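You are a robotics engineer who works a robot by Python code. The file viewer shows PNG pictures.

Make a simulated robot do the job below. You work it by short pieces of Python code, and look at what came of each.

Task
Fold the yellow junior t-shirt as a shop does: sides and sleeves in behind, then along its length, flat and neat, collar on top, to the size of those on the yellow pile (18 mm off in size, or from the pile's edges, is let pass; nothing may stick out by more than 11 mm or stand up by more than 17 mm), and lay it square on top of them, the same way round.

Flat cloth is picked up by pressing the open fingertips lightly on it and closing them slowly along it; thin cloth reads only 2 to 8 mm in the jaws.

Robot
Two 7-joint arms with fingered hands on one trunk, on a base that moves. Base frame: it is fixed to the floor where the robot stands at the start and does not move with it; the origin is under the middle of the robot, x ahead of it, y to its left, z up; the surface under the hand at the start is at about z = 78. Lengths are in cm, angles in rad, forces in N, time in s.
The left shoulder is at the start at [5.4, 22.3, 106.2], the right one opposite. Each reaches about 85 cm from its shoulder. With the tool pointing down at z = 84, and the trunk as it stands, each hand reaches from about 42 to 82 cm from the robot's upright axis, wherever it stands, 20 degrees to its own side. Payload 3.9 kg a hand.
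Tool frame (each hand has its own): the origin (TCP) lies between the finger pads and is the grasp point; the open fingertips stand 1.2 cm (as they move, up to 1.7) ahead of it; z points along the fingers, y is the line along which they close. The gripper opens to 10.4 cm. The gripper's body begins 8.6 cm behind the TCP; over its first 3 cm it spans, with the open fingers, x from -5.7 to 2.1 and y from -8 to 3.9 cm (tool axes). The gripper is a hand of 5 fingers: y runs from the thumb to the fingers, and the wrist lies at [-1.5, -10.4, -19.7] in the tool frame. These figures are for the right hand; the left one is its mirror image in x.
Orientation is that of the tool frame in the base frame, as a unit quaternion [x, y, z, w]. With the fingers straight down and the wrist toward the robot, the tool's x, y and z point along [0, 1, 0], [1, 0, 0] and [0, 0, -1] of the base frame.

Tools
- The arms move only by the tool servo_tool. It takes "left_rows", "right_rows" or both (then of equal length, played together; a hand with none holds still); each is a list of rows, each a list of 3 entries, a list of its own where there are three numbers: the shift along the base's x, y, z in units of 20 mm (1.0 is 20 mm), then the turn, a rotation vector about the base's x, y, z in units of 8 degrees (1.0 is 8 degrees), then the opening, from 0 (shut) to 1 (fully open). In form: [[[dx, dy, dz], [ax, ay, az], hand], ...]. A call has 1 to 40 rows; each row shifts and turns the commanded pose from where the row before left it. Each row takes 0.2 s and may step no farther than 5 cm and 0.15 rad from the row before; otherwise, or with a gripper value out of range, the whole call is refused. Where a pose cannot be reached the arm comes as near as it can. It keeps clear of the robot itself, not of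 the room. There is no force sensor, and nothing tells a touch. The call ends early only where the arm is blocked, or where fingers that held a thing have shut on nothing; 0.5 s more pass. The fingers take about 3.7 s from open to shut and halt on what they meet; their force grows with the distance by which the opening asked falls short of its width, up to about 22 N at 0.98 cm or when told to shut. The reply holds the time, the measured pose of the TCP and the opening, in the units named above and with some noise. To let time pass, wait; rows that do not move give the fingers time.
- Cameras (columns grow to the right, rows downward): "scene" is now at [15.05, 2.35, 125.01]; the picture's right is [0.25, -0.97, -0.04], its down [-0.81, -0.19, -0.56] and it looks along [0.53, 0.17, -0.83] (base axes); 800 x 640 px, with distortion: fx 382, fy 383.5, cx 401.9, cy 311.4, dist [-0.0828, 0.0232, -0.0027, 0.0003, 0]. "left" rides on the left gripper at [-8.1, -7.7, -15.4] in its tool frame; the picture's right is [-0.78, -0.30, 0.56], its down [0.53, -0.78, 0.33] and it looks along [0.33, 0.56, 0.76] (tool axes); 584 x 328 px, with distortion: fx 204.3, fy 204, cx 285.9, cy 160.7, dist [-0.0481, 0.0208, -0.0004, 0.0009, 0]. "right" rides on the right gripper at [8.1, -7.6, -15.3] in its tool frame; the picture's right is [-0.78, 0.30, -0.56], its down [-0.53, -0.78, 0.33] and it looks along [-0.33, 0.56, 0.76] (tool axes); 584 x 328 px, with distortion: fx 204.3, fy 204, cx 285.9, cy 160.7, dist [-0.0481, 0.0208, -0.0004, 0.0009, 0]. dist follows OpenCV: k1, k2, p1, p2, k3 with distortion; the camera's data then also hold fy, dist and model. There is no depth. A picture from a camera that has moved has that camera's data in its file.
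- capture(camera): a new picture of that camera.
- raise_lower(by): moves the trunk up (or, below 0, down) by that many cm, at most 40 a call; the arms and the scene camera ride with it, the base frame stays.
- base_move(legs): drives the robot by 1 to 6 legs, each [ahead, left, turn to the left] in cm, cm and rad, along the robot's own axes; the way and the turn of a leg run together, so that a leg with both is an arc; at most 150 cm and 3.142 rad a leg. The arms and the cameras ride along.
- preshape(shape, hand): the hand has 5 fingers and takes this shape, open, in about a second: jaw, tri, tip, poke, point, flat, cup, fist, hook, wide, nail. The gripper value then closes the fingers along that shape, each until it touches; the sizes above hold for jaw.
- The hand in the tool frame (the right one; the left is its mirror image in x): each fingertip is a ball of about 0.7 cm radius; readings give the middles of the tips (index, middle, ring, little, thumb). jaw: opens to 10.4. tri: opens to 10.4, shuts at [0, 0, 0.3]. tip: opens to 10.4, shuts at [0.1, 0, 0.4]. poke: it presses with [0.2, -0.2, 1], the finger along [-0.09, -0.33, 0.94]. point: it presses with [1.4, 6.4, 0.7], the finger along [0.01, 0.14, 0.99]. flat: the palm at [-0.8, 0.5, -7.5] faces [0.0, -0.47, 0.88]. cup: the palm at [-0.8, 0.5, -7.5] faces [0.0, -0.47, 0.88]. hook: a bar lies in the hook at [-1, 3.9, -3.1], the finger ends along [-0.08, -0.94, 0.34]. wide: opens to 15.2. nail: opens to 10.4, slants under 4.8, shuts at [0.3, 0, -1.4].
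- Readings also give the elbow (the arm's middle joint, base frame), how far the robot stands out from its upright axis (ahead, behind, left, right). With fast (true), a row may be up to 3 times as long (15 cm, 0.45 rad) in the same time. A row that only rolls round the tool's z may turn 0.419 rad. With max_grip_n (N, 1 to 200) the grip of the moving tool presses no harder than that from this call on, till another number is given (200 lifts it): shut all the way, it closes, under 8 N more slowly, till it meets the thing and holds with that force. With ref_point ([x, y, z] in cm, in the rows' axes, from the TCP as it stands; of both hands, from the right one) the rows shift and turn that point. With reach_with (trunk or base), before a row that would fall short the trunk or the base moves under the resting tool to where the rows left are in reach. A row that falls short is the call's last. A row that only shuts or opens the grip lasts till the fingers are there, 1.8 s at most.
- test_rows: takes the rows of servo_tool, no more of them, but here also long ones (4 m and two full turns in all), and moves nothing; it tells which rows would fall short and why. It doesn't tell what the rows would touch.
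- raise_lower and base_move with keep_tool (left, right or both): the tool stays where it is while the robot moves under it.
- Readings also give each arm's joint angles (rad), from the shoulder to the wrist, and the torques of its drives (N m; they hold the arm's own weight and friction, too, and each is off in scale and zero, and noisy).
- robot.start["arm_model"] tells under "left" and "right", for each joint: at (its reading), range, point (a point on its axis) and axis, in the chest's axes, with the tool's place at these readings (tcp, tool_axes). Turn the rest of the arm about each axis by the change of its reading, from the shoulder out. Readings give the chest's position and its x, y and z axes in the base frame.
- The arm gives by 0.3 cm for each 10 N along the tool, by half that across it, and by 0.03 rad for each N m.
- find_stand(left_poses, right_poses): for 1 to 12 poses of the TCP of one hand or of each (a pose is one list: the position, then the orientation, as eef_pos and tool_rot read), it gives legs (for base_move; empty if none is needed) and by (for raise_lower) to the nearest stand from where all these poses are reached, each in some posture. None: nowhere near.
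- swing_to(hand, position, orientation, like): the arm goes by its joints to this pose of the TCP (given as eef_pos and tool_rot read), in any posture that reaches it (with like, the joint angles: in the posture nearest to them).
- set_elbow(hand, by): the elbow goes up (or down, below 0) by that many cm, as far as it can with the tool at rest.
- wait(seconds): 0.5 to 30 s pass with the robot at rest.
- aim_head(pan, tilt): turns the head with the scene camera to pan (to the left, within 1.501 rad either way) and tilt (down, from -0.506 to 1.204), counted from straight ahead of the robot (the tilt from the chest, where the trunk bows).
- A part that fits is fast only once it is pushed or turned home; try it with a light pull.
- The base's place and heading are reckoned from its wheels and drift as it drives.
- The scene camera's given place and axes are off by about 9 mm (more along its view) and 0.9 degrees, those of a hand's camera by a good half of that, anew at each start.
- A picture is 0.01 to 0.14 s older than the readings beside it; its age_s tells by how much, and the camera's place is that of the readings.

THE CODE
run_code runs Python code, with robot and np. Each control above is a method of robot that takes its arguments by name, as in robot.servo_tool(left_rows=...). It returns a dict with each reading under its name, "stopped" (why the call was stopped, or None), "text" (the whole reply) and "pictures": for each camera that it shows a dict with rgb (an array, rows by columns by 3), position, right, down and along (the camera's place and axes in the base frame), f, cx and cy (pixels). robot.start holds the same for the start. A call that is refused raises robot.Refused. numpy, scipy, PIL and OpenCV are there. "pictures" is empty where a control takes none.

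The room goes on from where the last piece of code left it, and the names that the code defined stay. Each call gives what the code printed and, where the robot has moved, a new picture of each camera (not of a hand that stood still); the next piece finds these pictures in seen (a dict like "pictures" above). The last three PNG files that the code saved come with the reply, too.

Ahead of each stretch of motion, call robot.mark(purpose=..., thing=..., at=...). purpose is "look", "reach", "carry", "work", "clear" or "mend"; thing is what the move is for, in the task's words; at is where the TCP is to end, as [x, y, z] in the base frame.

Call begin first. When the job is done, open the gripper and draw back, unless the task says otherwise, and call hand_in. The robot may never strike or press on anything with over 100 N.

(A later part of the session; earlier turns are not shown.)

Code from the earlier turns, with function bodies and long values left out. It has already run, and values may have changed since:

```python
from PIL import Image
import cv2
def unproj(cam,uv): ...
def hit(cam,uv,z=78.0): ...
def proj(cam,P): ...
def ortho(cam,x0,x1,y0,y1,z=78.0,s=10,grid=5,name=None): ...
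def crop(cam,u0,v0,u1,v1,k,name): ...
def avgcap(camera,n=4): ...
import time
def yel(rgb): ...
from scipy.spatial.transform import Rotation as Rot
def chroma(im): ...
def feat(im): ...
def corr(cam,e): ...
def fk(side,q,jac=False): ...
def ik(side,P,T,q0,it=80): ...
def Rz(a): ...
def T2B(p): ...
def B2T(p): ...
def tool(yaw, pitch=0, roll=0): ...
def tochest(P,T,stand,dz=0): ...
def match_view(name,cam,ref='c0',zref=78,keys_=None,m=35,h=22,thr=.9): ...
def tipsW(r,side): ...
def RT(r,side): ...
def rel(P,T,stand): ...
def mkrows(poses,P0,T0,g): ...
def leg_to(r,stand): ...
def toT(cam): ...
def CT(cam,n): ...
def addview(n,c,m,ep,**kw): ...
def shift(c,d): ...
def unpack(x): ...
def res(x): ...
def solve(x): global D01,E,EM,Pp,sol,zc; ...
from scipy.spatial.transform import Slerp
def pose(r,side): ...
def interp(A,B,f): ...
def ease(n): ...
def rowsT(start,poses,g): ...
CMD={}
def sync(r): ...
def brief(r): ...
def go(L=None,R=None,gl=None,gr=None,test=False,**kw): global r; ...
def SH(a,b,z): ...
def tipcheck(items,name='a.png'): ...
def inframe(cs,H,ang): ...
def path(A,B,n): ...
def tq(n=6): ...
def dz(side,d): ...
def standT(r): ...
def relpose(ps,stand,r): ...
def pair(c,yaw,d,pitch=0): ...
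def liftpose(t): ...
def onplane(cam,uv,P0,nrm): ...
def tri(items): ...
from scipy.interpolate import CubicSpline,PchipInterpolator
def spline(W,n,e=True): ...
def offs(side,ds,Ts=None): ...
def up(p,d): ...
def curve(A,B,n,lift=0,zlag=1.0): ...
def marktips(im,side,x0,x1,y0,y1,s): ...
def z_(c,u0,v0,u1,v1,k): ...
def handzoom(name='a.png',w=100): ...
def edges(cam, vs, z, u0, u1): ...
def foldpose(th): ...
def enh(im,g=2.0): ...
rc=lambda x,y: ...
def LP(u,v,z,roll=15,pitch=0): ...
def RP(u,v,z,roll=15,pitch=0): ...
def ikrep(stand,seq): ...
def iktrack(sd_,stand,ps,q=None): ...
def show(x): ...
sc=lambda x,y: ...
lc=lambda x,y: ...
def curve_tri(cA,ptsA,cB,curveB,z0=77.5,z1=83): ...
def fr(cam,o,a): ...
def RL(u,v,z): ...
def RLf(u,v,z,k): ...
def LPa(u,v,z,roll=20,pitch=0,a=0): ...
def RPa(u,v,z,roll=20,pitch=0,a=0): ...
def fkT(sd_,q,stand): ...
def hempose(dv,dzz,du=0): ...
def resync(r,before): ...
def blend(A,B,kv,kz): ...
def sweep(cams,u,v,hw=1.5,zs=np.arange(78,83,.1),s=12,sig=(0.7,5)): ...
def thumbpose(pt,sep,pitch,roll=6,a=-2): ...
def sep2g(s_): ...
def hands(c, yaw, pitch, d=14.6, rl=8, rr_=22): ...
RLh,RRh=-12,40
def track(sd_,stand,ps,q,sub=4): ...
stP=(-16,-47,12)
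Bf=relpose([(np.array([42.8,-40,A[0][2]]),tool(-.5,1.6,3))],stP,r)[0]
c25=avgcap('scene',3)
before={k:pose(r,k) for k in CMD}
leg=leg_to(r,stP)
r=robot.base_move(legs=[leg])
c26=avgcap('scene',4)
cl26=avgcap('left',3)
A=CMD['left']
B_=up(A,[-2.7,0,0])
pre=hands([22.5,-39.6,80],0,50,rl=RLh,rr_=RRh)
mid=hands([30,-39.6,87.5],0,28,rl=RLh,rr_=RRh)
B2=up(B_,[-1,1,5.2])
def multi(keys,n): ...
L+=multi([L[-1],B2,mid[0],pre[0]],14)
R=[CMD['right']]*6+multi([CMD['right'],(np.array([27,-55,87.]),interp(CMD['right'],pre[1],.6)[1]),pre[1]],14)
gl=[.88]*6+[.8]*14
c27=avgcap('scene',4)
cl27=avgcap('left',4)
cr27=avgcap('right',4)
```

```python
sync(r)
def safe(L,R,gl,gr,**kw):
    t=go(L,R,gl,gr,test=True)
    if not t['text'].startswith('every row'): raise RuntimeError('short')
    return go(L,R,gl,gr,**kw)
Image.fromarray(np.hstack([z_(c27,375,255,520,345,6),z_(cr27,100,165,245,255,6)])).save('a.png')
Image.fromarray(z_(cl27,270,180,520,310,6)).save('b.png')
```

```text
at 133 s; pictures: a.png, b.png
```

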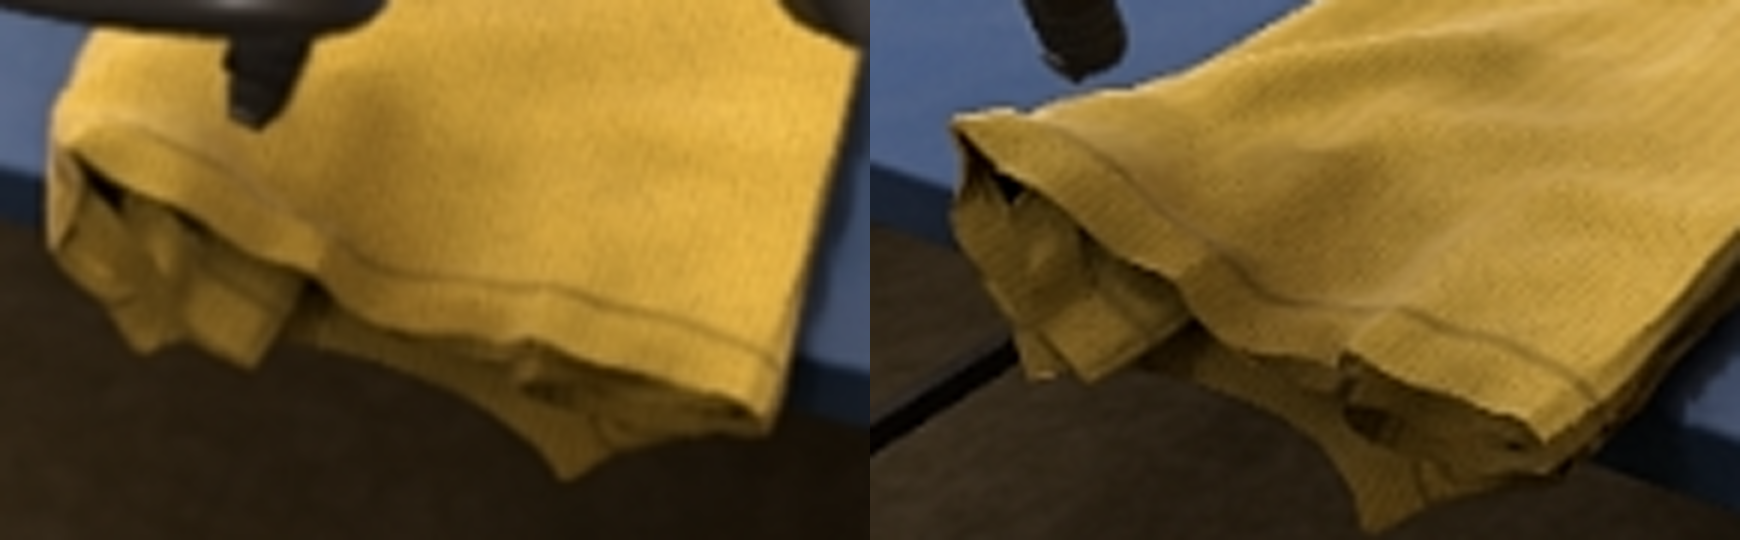

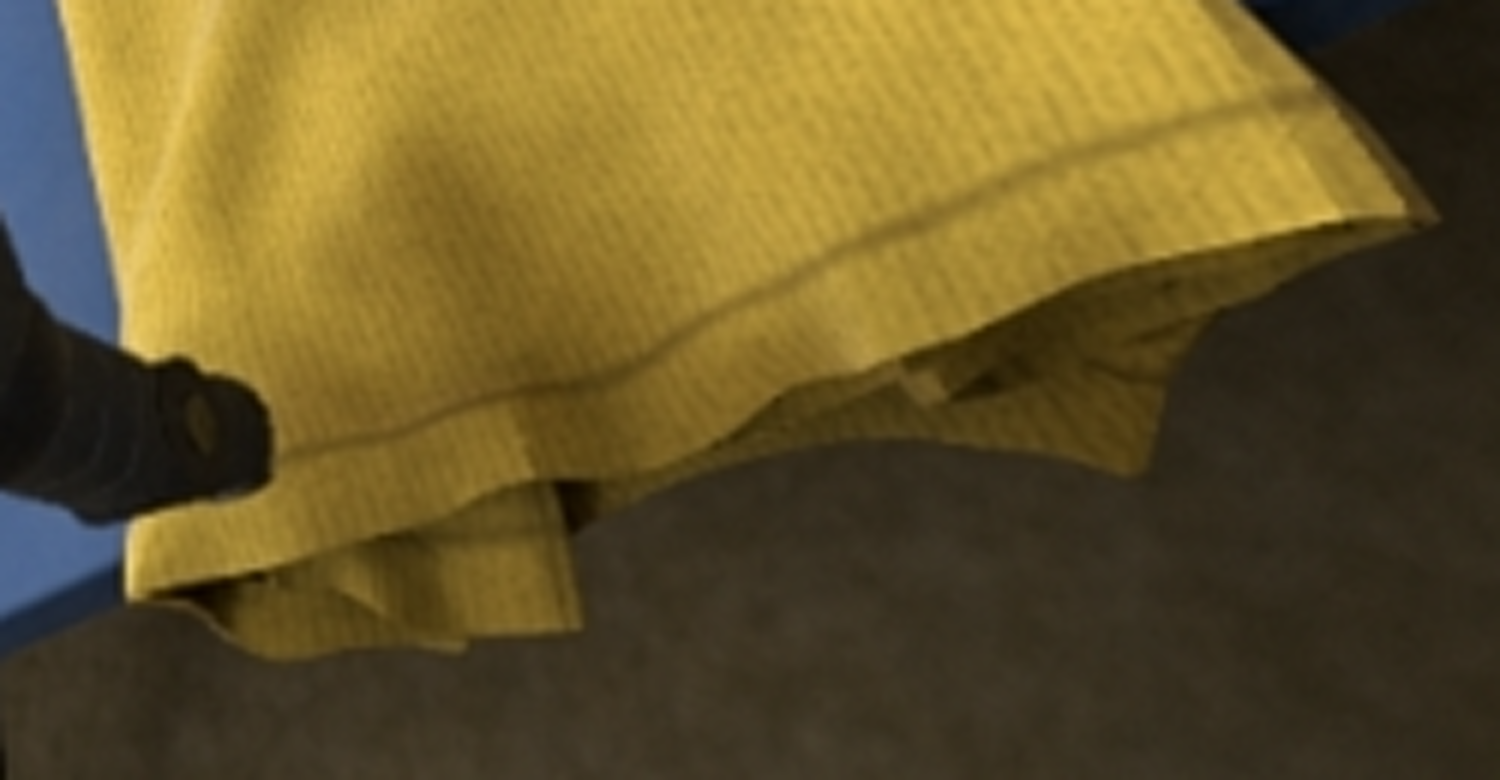

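```python
c28=avgcap('scene',5);cl28=avgcap('left',5);cr28=avgcap('right',5)
Image.fromarray(c28['rgb']).save('a.png')
Image.fromarray(np.hstack([cv2.resize(cl28['rgb'],None,fx=1.5,fy=1.5,interpolation=cv2.INTER_CUBIC),cv2.resize(cr28['rgb'],None,fx=1.5,fy=1.5,interpolation=cv2.INTER_CUBIC)])).save('b.png')
Image.fromarray(z_(c28,370,210,540,350,7)).save('c.png')
print(r['text'])
S=CT(c28,'scene');Lc=CT(cl28,'left');Rc=CT(cr28,'right')
print(S['position'],Lc['position'],Rc['position'])
```

```text
t: 132.9
left_eef_pos: [44.62, -23.43, 86.85]
left_tool_rot: [0.582, 0.803, 0.125, 0.019]
left_grip_width: 8.34
left_shape: jaw
left_fingertips: [[-0.59, 4.95, 0.48], [1.08, 4.84, 0.38], [2.66, 4.89, 0.06], [4.29, 4.83, -1.53], [-0.03, -4.87, 0.32]]
left_joint angles: [1.71, 0.382, -1.637, 1.944, 0.654, -1.463, 1.415]
left_joint torques: [14.73, 0.81, 7.65, 2.22, -0.93, 0.23, 0.05]
left_elbow: [14.2, -3.2, 105.9]
right_eef_pos: [45.71, -46.09, 88.38]
right_tool_rot: [0.458, 0.783, 0.405, -0.112]
right_grip_width: 8.83
right_shape: jaw
right_fingertips: [[0.67, 4.8, 0.57], [-1.09, 4.7, 0.39], [-2.63, 4.95, -0.01], [-4.27, 4.85, -1.45], [0.03, -4.86, 0.29]]
right_joint angles: [0.904, 1.492, -1.288, 2.508, -0.476, -0.703, 2.328]
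right_joint torques: [8.15, 4.89, 7.36, 3.17, -0.81, -0.14, 0.03]
right_elbow: [32.39, -93.1, 103.4]
right hand out of reach, approached as far as the arm can: row 11 (row 11: joint 4 at its end (1 is at the shoulder); short by 1.0 cm and 0.017 rad)
left joints allow a turn about the tool's z of: [3.84, -1.745]
right joints allow a turn about the tool's z of: [0.0, -0.524]
trunk travel left (down, up): [-18.6, 20.6]
robot x, y, heading: [-1.98, -49.28, 0.505]
stands out: [60.0, 42.0, 38.0, 62.0]
chest position: [-0.48, -48.86, 106.88]
chest axes: [[0.8648, 0.4787, -0.1512], [-0.4841, 0.875, 0.0014], [0.133, 0.072, 0.9885]]
head pan, tilt: [0.098, 0.822]
[ -2.5   -43.745 124.924] [ 24.589 -45.963  99.341] [ 12.939 -61.354  98.71 ]
at 133 s; pictures: a.png, b.png, c.png
```

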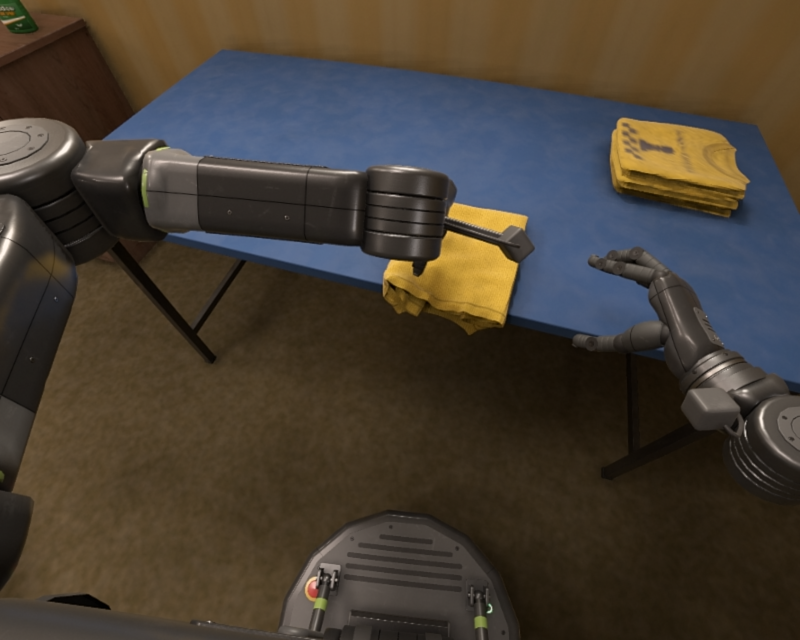

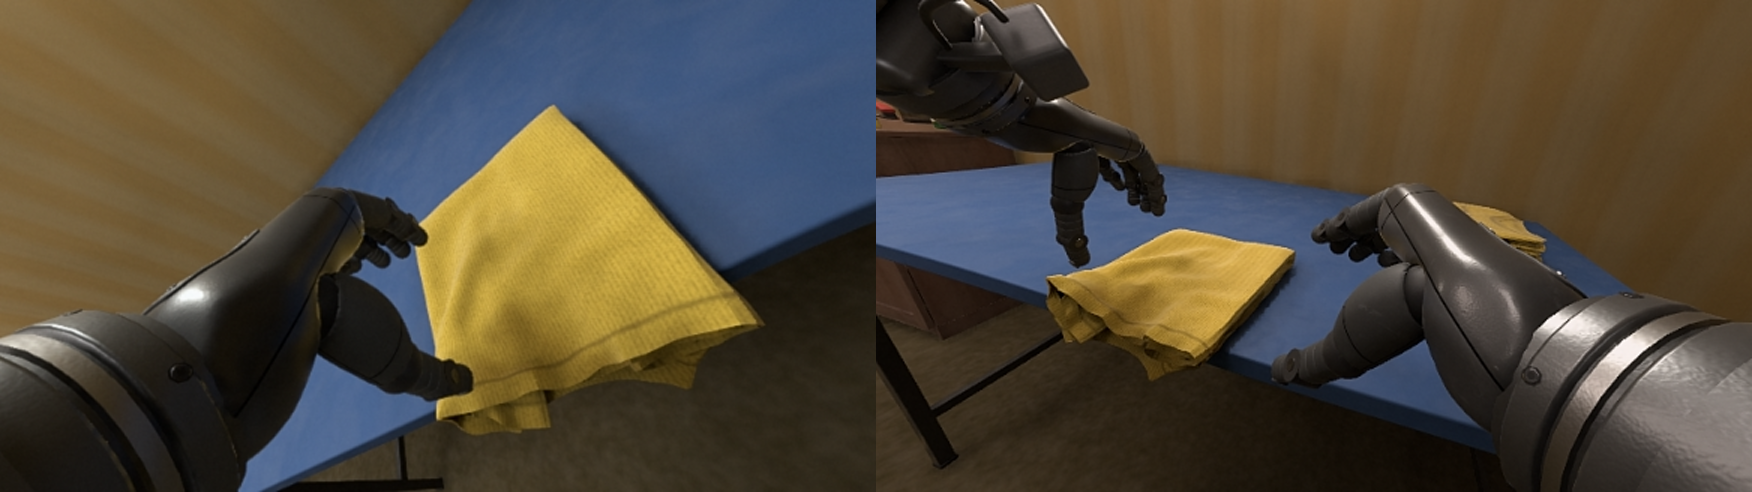

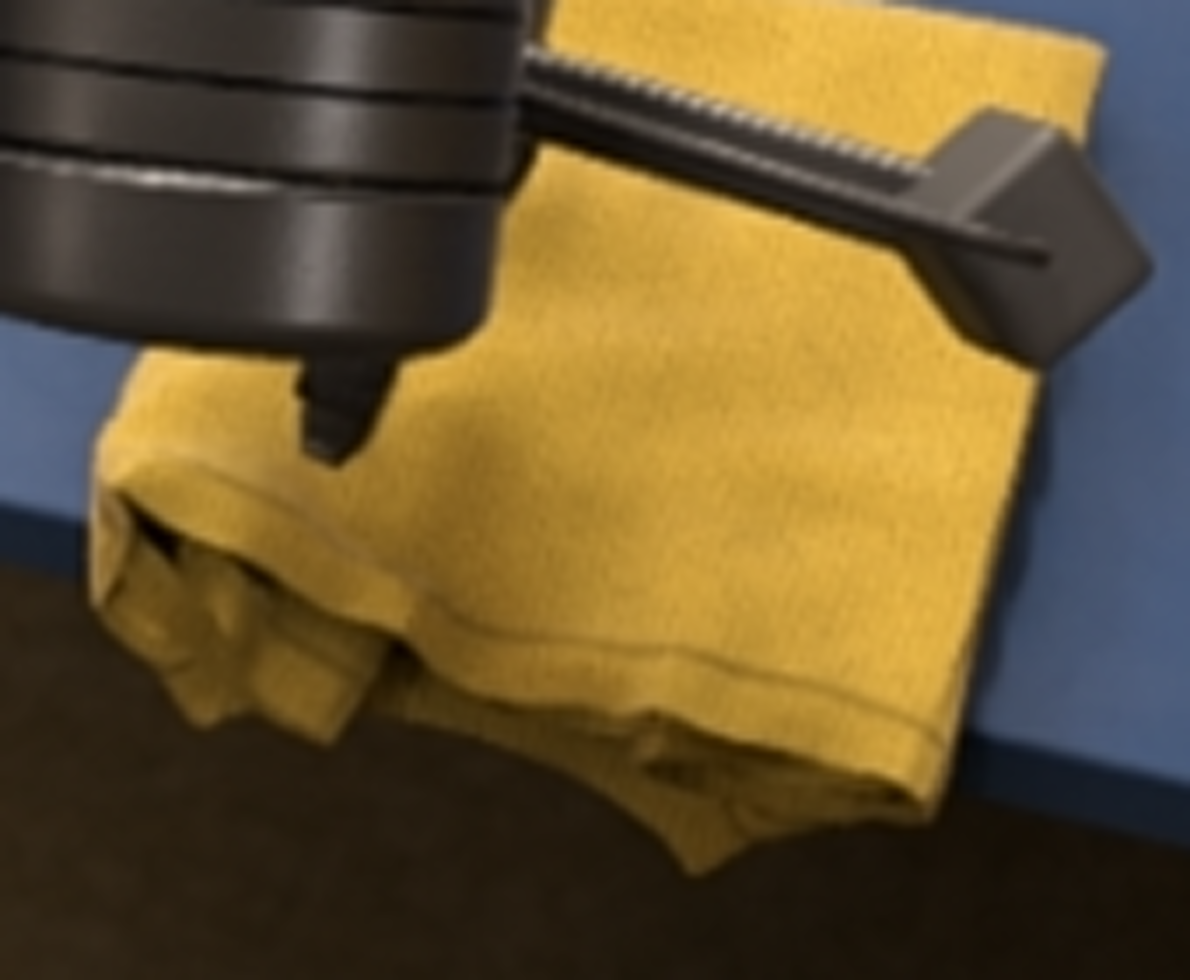

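```python
Image.fromarray(z_(c28,375,255,520,345,8)).save('a.png')
Image.fromarray(z_(cr28,100,165,245,265,8)).save('b.png')
Image.fromarray(z_(cl28,270,180,520,310,6)).save('c.png')
def sp(p,o,k): return ((p[0]+.5)/k+o[0]-.5,(p[1]+.5)/k+o[1]-.5)
oS,oR,oL=(375,255),(100,165),(270,180)
pts={'rcollar':[(S,sp((568,482),oS,6)),(Rc,sp((505,532),oR,6)),(Lc,sp((1140,472),oL,6))],
'lcollar':[(S,sp((143,352),oS,6)),(Rc,sp((160,378),oR,6))],
'rhem':[(S,sp((765,415),oS,6)),(Rc,sp((678,442),oR,6)),(Lc,sp((1410,215),oL,6))],
'lhem':[(S,sp((68,148),oS,6)),(Rc,sp((85,122),oR,6)),(Lc,sp((130,598),oL,6))]}
for k,v in pts.items():
    P,e=tri(v);print(k,P.round(2),e)
```

```text
rcollar [ 28.33 -44.59  76.31] [array([-0.1, -0.4]), array([-0.2,  0.4]), array([0.4, 0. ])]
lcollar [ 29.14 -33.33  76.03] [array([ 0. , -0.1]), array([-0.1,  0.1])]
rhem [ 29.23 -48.64  79.7 ] [array([-0.1,  0.1]), array([ 0.1, -0.1]), array([ 0.2, -0.1])]
lhem [ 30.28 -31.16  82.22] [array([-0. , -0.3]), array([-0.3,  0.1]), array([ 0.3, -0. ])]
at 133 s; pictures: a.png, b.png, c.png
```

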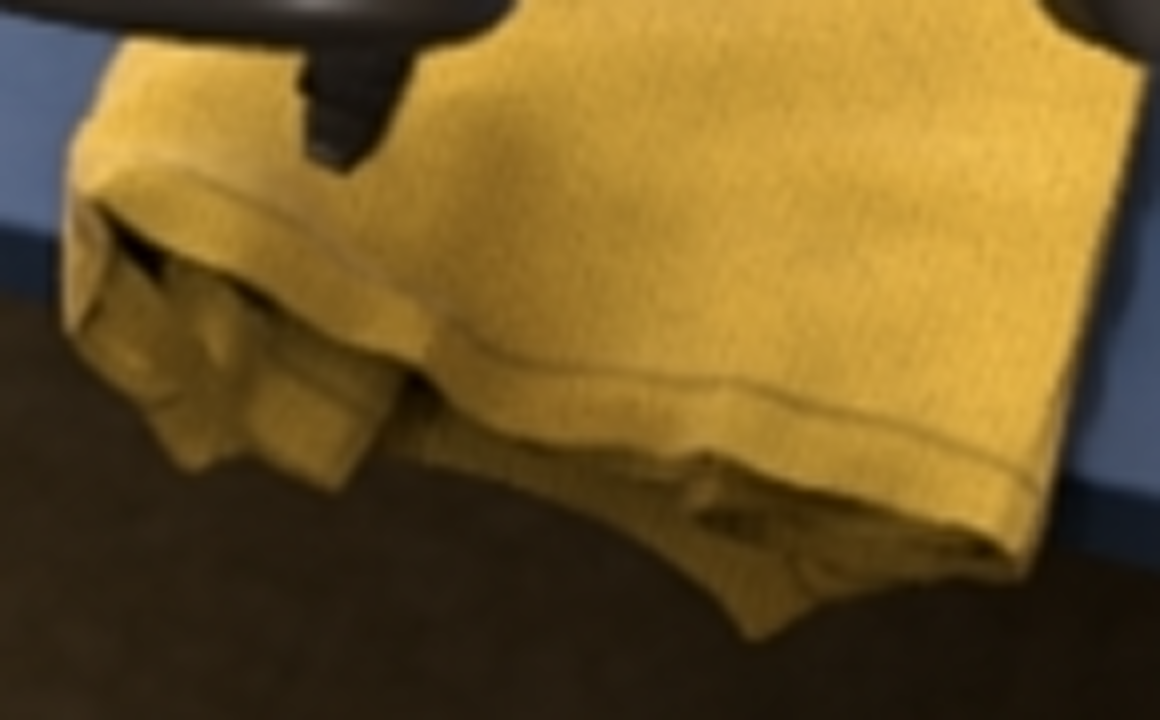

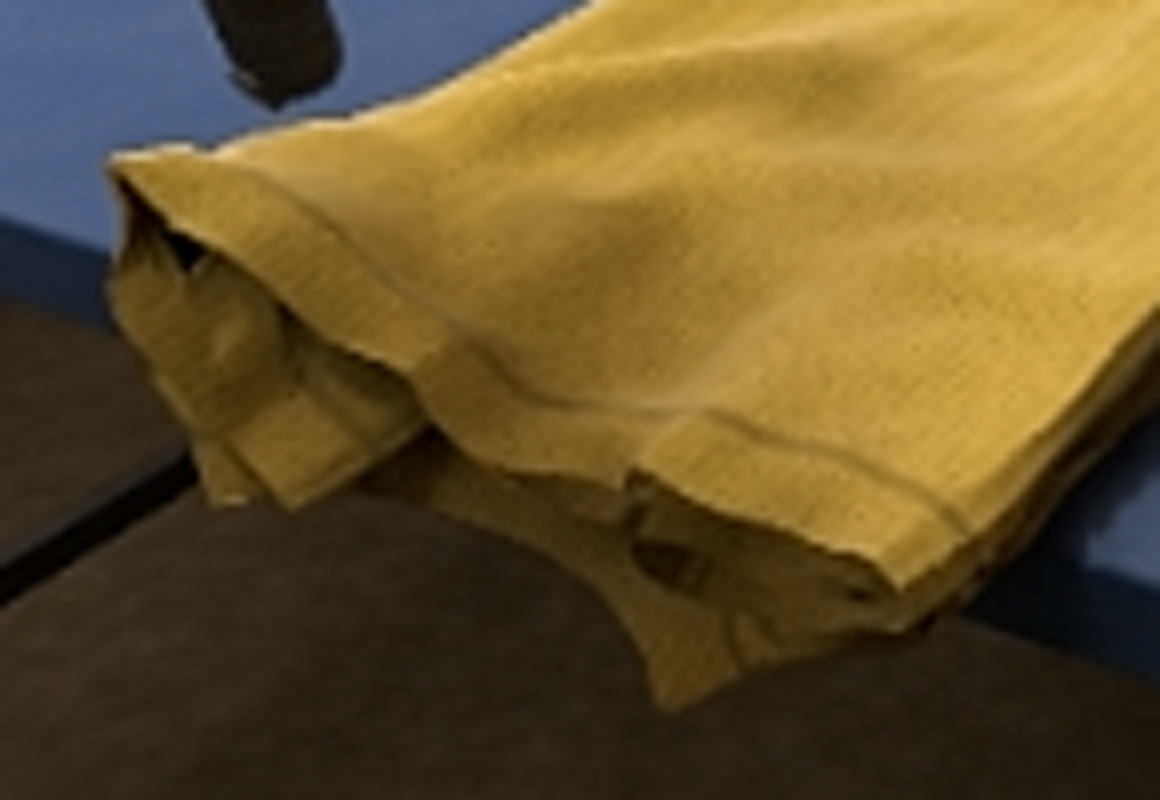

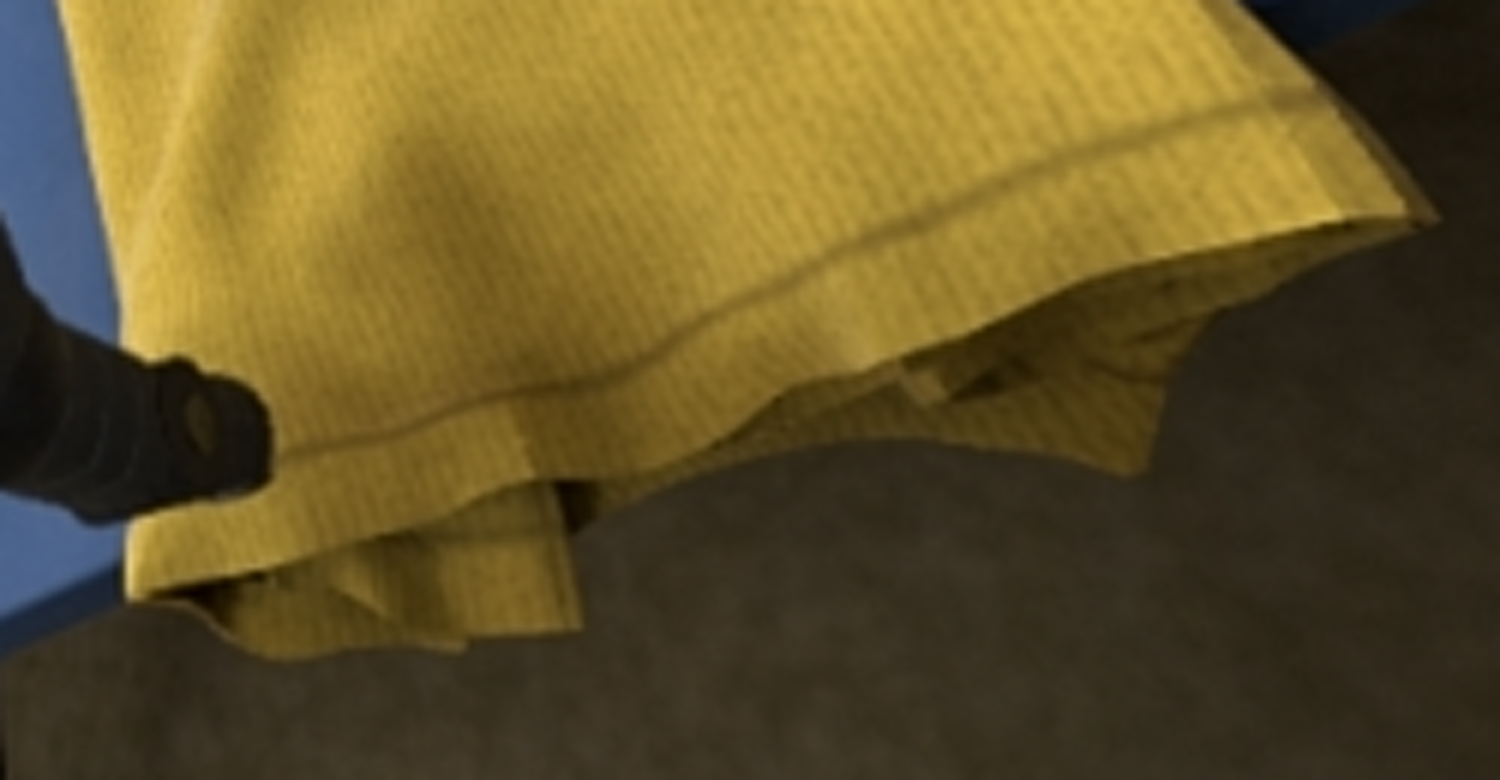

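```python
pts={'lshould':[(S,sp((70,330),oS,8)),(Rc,sp((113,305),oR,8))],
'flap':[(S,sp((338,488),oS,8)),(Rc,sp((293,510),oR,8)),(Lc,sp((580,628),oL,6))],
'rshould':[(S,sp((1025,575),oS,8)),(Rc,sp((915,632),oR,8)),(Lc,sp((1438,217),oL,6))],
'hemmid1':[(S,sp((425,365),oS,8)),(Rc,sp((412,378),oR,8)),(Lc,sp((535,478),oL,6))],
'hemmid2':[(S,sp((712,455),oS,8)),(Rc,sp((635,468),oR,8)),(Lc,sp((885,362),oL,6))],
'foldR':[(S,sp((1105,47),(370,210),7)),(Rc,((1294-876)/1.5,250/1.5)),(Lc,(554/1.5,105/1.5))],
}
for k,v in pts.items():
    P,e=tri(v);print(k,P.round(2),e)
# table edge top
print(hit(S,[sp((10,225),oS,8),sp((1150,497),oS,8),sp((1065,478),oS,8)],77.85).round(2))
print(hit(Rc,[sp((5,215),oR,8),sp((100,252),oR,8),sp((1150,578),oR,8)],77.85).round(2))
print(hit(Lc,[sp((5,615),oL,6),sp((110,565),oL,6)],77.85).round(2))
# bottom of the table edge at u=32.5
def hitu(cam,uv,u):
    d=unproj(cam,uv);o=cam['position'];t=(u-o[0])/d[:,0];return o+d*t[:,None]
print(hitu(Rc,[sp((5,297),oR,8),sp((1150,678),oR,8)],32.5).round(2),hitu(S,[sp((10,295),oS,8),sp((1150,565),oS,8)],32.5).round(2))
Image.fromarray(np.hstack([ortho(S,24,56,-55,-25,z=79.3,s=22,grid=2),ortho(Lc,24,56,-55,-25,z=79.3,s=22,grid=2)])).save('a.png')
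```

```text
lshould [ 29.62 -30.93  79.27] [array([ 0.5, -1.4]), array([-1.2,  1.3])]
flap [ 28.63 -36.38  77.41] [array([-0. , -0.1]), array([ 0.3, -0. ]), array([0. , 0.4])]
rshould [ 29.24 -48.87  79.01] [array([-0.2,  0.4]), array([ 0.6, -0.7]), array([0.1, 0.8])]
hemmid1 [ 30.41 -37.47  79.38] [array([-0.2, -0. ]), array([-0. , -0.1]), array([ 0.4, -0.1])]
hemmid2 [ 29.88 -42.96  79.59] [array([-0.1, -0.4]), array([0.2, 0.1]), array([0.5, 0.6])]
foldR [ 51.5  -49.57  80.61] [array([-0.2,  0.7]), array([0.1, 0.1]), array([-0.7, -0.6])]
[[ 32.45 -28.58  77.85]
 [ 32.49 -51.01  77.85]
 [ 32.46 -49.41  77.85]]
[[ 32.49 -23.39  77.85]
 [ 32.33 -26.46  77.85]
 [ 32.65 -51.04  77.85]]
[[ 32.48 -23.54  77.85]
 [ 32.52 -26.9   77.85]]
[[ 32.5  -22.49  75.47]
 [ 32.5  -51.13  75.7 ]] [[ 32.5  -28.41  75.46]
 [ 32.5  -51.54  75.72]]
at 133 s; pictures: a.png
```

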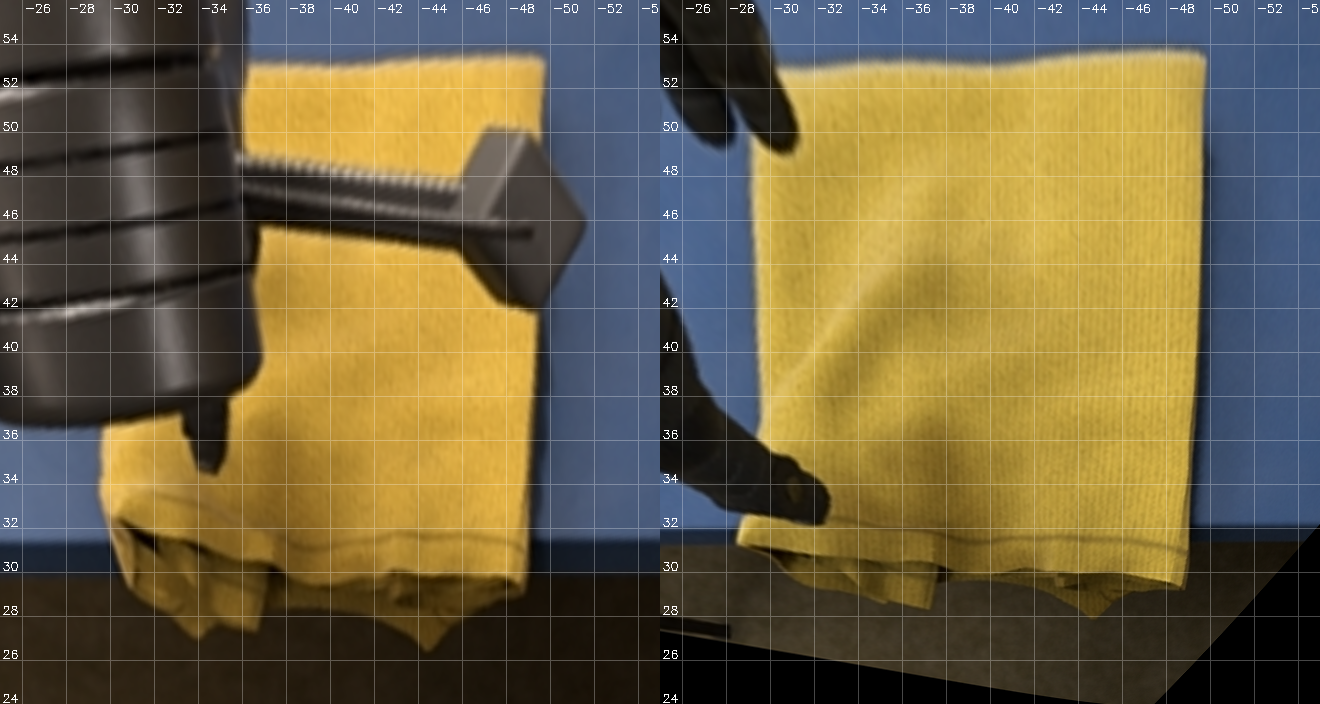

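```python
def oriH(side,yaw,pitch): return hands([0,0,0],yaw,pitch,rl=RLh,rr_=RRh)[0 if side=='left' else 1][1]
def bythumb(side,th,pitch,w,yaw=0):
    T=oriH(side,yaw,pitch);return (np.array(th,float)-T@np.array([0,-(w/2+.73),.27]),T)
def thumb_of(P,w): return P[0]+P[1]@np.array([0,-(w/2+.73),.27])
print(RLh,RRh,[thumb_of(CMD[k],r[k+'_grip_width']).round(1) for k in CMD])
def approach(pt,vl=-33.0,vr=-46.5,n=13):
    out={}
    for sd_,v in (('left',vl),('right',vr)):
        t0=thumb_of(CMD[sd_],r[sd_+'_grip_width']);w0=r[sd_+'_grip_width']
        if sd_=='left': W=[[*t0,0],[27.3,-34.3,83.3,.35],[25.8,v,78.5,.75],[26.8,v,74.6,1],[28.6,v,73.4,1],[30.8,v,73.4,1]]
        else: W=[[*t0,0],[25.8,-52.5,81.5,.3],[26.0,-48.5,77.0,.7],[26.8,v-.3,74.4,1],[28.6,v,73.4,1],[30.8,v,73.4,1]]
        X=spline(W,n);T1=oriH(sd_,0,pt);ps=[];gs=[]
        for i,x in enumerate(X):
            T=interp(CMD[sd_],(CMD[sd_][0],T1),x[3])[1];w=min(10.4,w0+.45*(i+1))
            ps.append((x[:3]-T@np.array([0,-(w/2+.73),.27]),T));gs.append(w/10.4)
        out[sd_]=(ps,gs)
    return out
for pt in (50,56,62,68):
    A=approach(pt,n=18)
    L=A['left'][0]+[bythumb('left',[31.2,-33,78.6],pt,.8)];R=A['right'][0]+[bythumb('right',[31.2,-46.5,78.6],pt,.8)]
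    print(pt);go(L,R,A['left'][1]+[0],A['right'][1]+[0],test=True)
```

```text
-12 40 [array([ 30.8, -35.7,  85.5]), array([ 25.5, -57.5,  85.5])]
50
every row is in reach
left fingertips at the last pose, as now bent (base frame): [[43.7, -21.4, 83.1], [42.9, -19.9, 83.3], [42.0, -18.7, 83.8], [40.2, -17.9, 84.8], [37.4, -22.8, 75.7]]
right fingertips at the last pose, as now bent (base frame): [[47.0, -33.2, 83.3], [48.1, -34.4, 82.7], [49.2, -35.6, 82.4], [49.7, -37.7, 82.4], [41.4, -35.7, 75.7]]
56
every row is in reach
left fingertips at the last pose, as now bent (base frame): [[43.3, -21.6, 83.5], [42.5, -20.1, 83.7], [41.4, -18.9, 84.1], [39.6, -18.1, 85.0], [37.7, -22.8, 75.5]]
right fingertips at the last pose, as now bent (base frame): [[46.5, -33.4, 83.6], [47.7, -34.5, 83.1], [48.8, -35.7, 82.9], [49.3, -37.8, 82.9], [41.7, -35.6, 75.5]]
62
every row is in reach
left fingertips at the last pose, as now bent (base frame): [[42.7, -21.8, 83.8], [41.9, -20.3, 84.0], [40.9, -19.0, 84.3], [38.9, -18.4, 85.1], [38.0, -22.7, 75.3]]
right fingertips at the last pose, as now bent (base frame): [[46.0, -33.5, 83.9], [47.2, -34.6, 83.5], [48.4, -35.8, 83.3], [48.9, -38.0, 83.3], [42.0, -35.5, 75.3]]
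68
every row is in reach
left fingertips at the last pose, as now bent (base frame): [[42.2, -21.9, 84.1], [41.4, -20.4, 84.2], [40.3, -19.2, 84.5], [38.3, -18.5, 85.1], [38.4, -22.5, 75.1]]
right fingertips at the last pose, as now bent (base frame): [[45.5, -33.7, 84.2], [46.8, -34.8, 83.8], [47.9, -36.0, 83.8], [48.4, -38.1, 83.7], [42.4, -35.3, 75.1]]
at 133 s; pictures: scene
```

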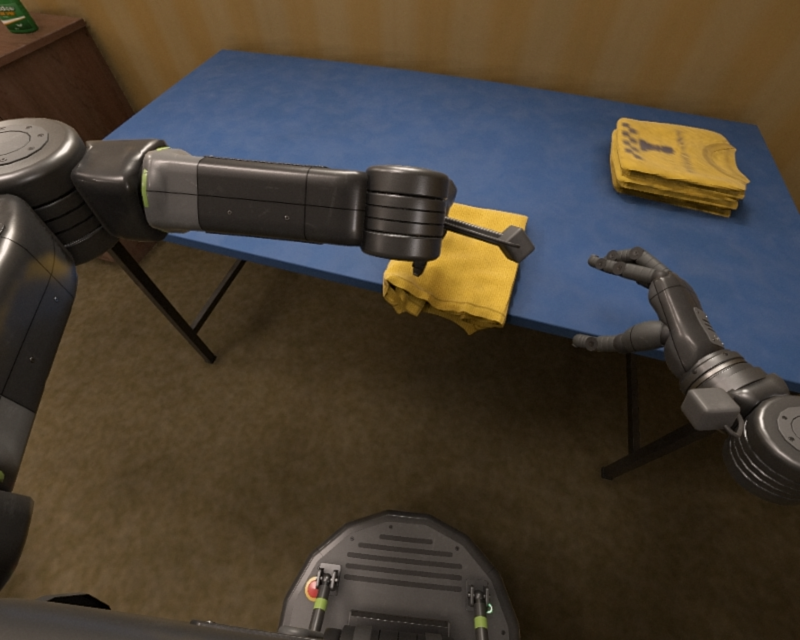

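```python
def H_(c,yaw,pitch,d=13.5): return hands(c,yaw,pitch,d=d,rl=RLh,rr_=RRh)
def chain(pt,sB=(18,-56,-33),sC=(18,-73,-34),pend=-45,verbose=True):
    A=approach(pt,n=10)
    L=list(A['left'][0]);R=list(A['right'][0])
    def add(h,st=None):
        l,rr=h
        if st is not None: l=relpose([l],st,r)[0];rr=relpose([rr],st,r)[0]
        L.append(l);R.append(rr)
    for a in [([31.9,-39.75,79.6],0,pt),([34,-39.75,85],0,48),([39,-39.75,92],0,28),([42,-39.75,99],0,10),([43,-39.75,105],-8,0),([41,-38,107],-25,-10),([38,-36,107],-45,-18)]: add(H_(*a))
    add(H_([77.8,-62,107],-90,-22),sB)
    add(H_([77.8,-67,102.5],-90,-27),sB)
    add(H_([77.8,-73,98],-90,-32),sB)
    add(H_([77.8,-73,98],-90,-32),sC)
    add(H_([77.8,-80,91],-90,-38),sC)
    add(H_([77.8,-85.5,85.5],-90,pend),sC)
    add(H_([77.8,-90.5,85.5],-90,pend),sC)
    return L,R
for pt,pend in ((65,-45),(65,-55),(65,-65)):
    L,R=chain(pt,pend=pend);print(pt,pend,len(L));t=go(L,R,[.5]*len(L),[.5]*len(L),test=True)
```

```text
65 -45 24
right hand would fall short: row 21 (row 21: the arm would meet the robot's body; short by 1.5 cm and 0.0 rad; the last pose is in reach with the trunk moved by -10.0 cm; with reach_with the robot looks for a place from which the rows are in reach)
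left fingertips at the last pose, as now bent (base frame): [[46.4, 0.1, 81.7], [47.4, 1.5, 81.9], [48.5, 2.6, 82.5], [50.2, 3.1, 83.8], [40.6, 3.7, 88.8]]
right fingertips at the last pose, as now bent (base frame): [[41.1, -10.8, 82.1], [39.8, -11.8, 81.4], [38.8, -12.9, 80.8], [37.9, -14.9, 80.9], [34.6, -8.2, 88.8]]
65 -55 24
left hand would fall short: row 24 (row 24: the arm is stretched; short by 0.5 cm and 0.0 rad; the last pose is in reach with the trunk moved by -15.0 cm; with reach_with the robot looks for a place from which the rows are in reach)
right hand would fall short: row 21 (row 21: the arm would meet the robot's body; short by 1.5 cm and 0.0 rad; the last pose is in reach with the trunk moved by -10.0 cm; with reach_with the robot looks for a place from which the rows are in reach)
left fingertips at the last pose, as now bent (base frame): [[45.8, 0.4, 81.2], [46.8, 1.8, 81.4], [48.0, 2.8, 81.8], [49.8, 3.3, 83.0], [41.2, 3.4, 89.4]]
right fingertips at the last pose, as now bent (base frame): [
65 -65 24
left hand would fall short: row 24 (row 24: the arm is stretched; short by 3.9 cm and 0.0 rad; the last pose is in reach with the trunk moved by -10.0 cm; with reach_with the robot looks for a place from which the rows are in reach)
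right hand would fall short: row 21 (row 21: the arm would meet the robot's body; short by 1.5 cm and 0.0 rad; the last pose is in reach with the trunk moved by -10.0 cm; with reach_with the robot looks for a place from which the rows are in reach)
left fingertips at the last pose, as now bent (base frame): [[45.1, 0.8, 80.9], [46.1, 2.1, 81.0], [47.4, 3.1, 81.3], [49.4, 3.5, 82.2], [41.8, 3.1, 89.8]]
right fingertips at the last pose, as now bent (base frame): [
at 133 s; pictures: scene
```

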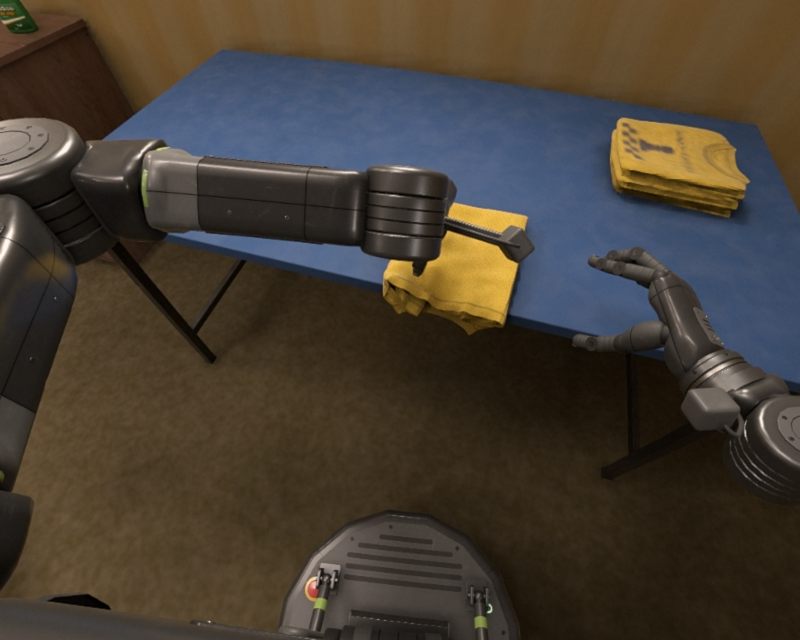

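```python
def approach(pt,vl=-32.8,vr=-46.5,n=13):
    out={}
    for sd_,v in (('left',vl),('right',vr)):
        t0=thumb_of(CMD[sd_],r[sd_+'_grip_width']);w0=r[sd_+'_grip_width']
        if sd_=='left': W=[[*t0,0],[27.4,-34.3,83.3,.33],[26.0,v,78.5,.68],[26.9,v,74.5,.92],[28.7,v,73.3,1],[31.0,v,73.3,1]]
        else: W=[[*t0,0],[25.8,-52.5,81.5,.3],[26.0,-48.5,77.0,.66],[26.9,v-.3,74.3,.9],[28.7,v,73.3,1],[30.9,v,73.3,1]]
        X=spline(W,n);T1=oriH(sd_,0,pt);ps=[];gs=[]
        for i,x in enumerate(X):
            T=interp(CMD[sd_],(CMD[sd_][0],T1),x[3])[1];w=min(10.4,w0+.45*(i+1))
            ps.append((x[:3]-T@np.array([0,-(w/2+.73),.27]),T));gs.append(w/10.4)
        out[sd_]=(ps,gs)
    return out
A=approach(65,n=16)
robot.mark(purpose='reach',thing='collar-end corners of the folded yellow t-shirt',at=T2B(A['left'][0][-1][0]).tolist())
safe(A['left'][0],A['right'][0],A['left'][1],A['right'][1])
for k in CMD: print(k,B2T(tipsW(r,k)).round(2))
cl29=avgcap('left',3);cr29=avgcap('right',3);c29=avgcap('scene',3)
Image.fromarray(np.hstack([z_(cl29,170,80,450,328,3),z_(cr29,134,80,414,328,3)])).save('a.png')
Image.fromarray(z_(c29,330,190,610,400,4)).save('b.png')
```

```text
every row is in reach
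left fingertips at the last pose, as now bent (base frame): [[44.2, -21.1, 83.0], [43.4, -19.6, 83.2], [42.3, -18.4, 83.5], [40.3, -17.7, 84.1], [39.9, -21.9, 74.2]]
right fingertips at the last pose, as now bent (base frame): [[47.4, -33.1, 83.1], [48.6, -34.2, 82.7], [49.8, -35.4, 82.6], [50.3, -37.5, 82.6], [43.8, -34.9, 74.3]]
t 137.2 stopped None chest [-0.47, -48.77, 106.76]
left [ 33.24 -32.91  78.77] err [-0.02 -0.05 -0.02] [-0.1 -0.1  0.3] w 9.79 q [1.18, 0.391, -1.965, 1.859, -0.869, -1.752, 1.819] 
   tips [[-0.61, 5.85, 0.24], [1.13, 5.9, 0.45], [2.8, 5.97, 0.01], [4.31, 5.67, -1.9], [0.03, -6.0, 0.09]] tq [11.6, -0.23, 5.96, 4.98, -1.09, -0.33, 0.05]
right [ 33.16 -46.57  78.85] err [-0.06  0.11  0.09] [-0.2 -0.1 -0.3] w 10.39 q [0.707, 0.852, -1.443, 1.943, -1.471, -1.033, 2.463] 
   tips [[0.52, 5.86, 0.3], [-1.04, 5.93, 0.44], [-2.8, 6.1, 0.06], [-4.22, 5.44, -1.73], [0.02, -5.93, 0.21]] tq [11.61, 3.59, 6.87, 5.78, -0.89, -0.59, 0.05]
left [[ 36.03 -33.43  83.93]
 [ 35.9  -31.68  84.03]
 [ 35.22 -30.15  84.42]
 [ 33.11 -29.08  85.06]
 [ 30.79 -32.89  73.29]]
right [[ 35.53 -45.96  84.21]
 [ 36.57 -47.08  83.81]
 [ 37.39 -48.67  83.62]
 [ 36.69 -50.91  83.22]
 [ 30.8  -46.43  73.41]]
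at 139 s; pictures: scene, right, left, a.png, b.png
```

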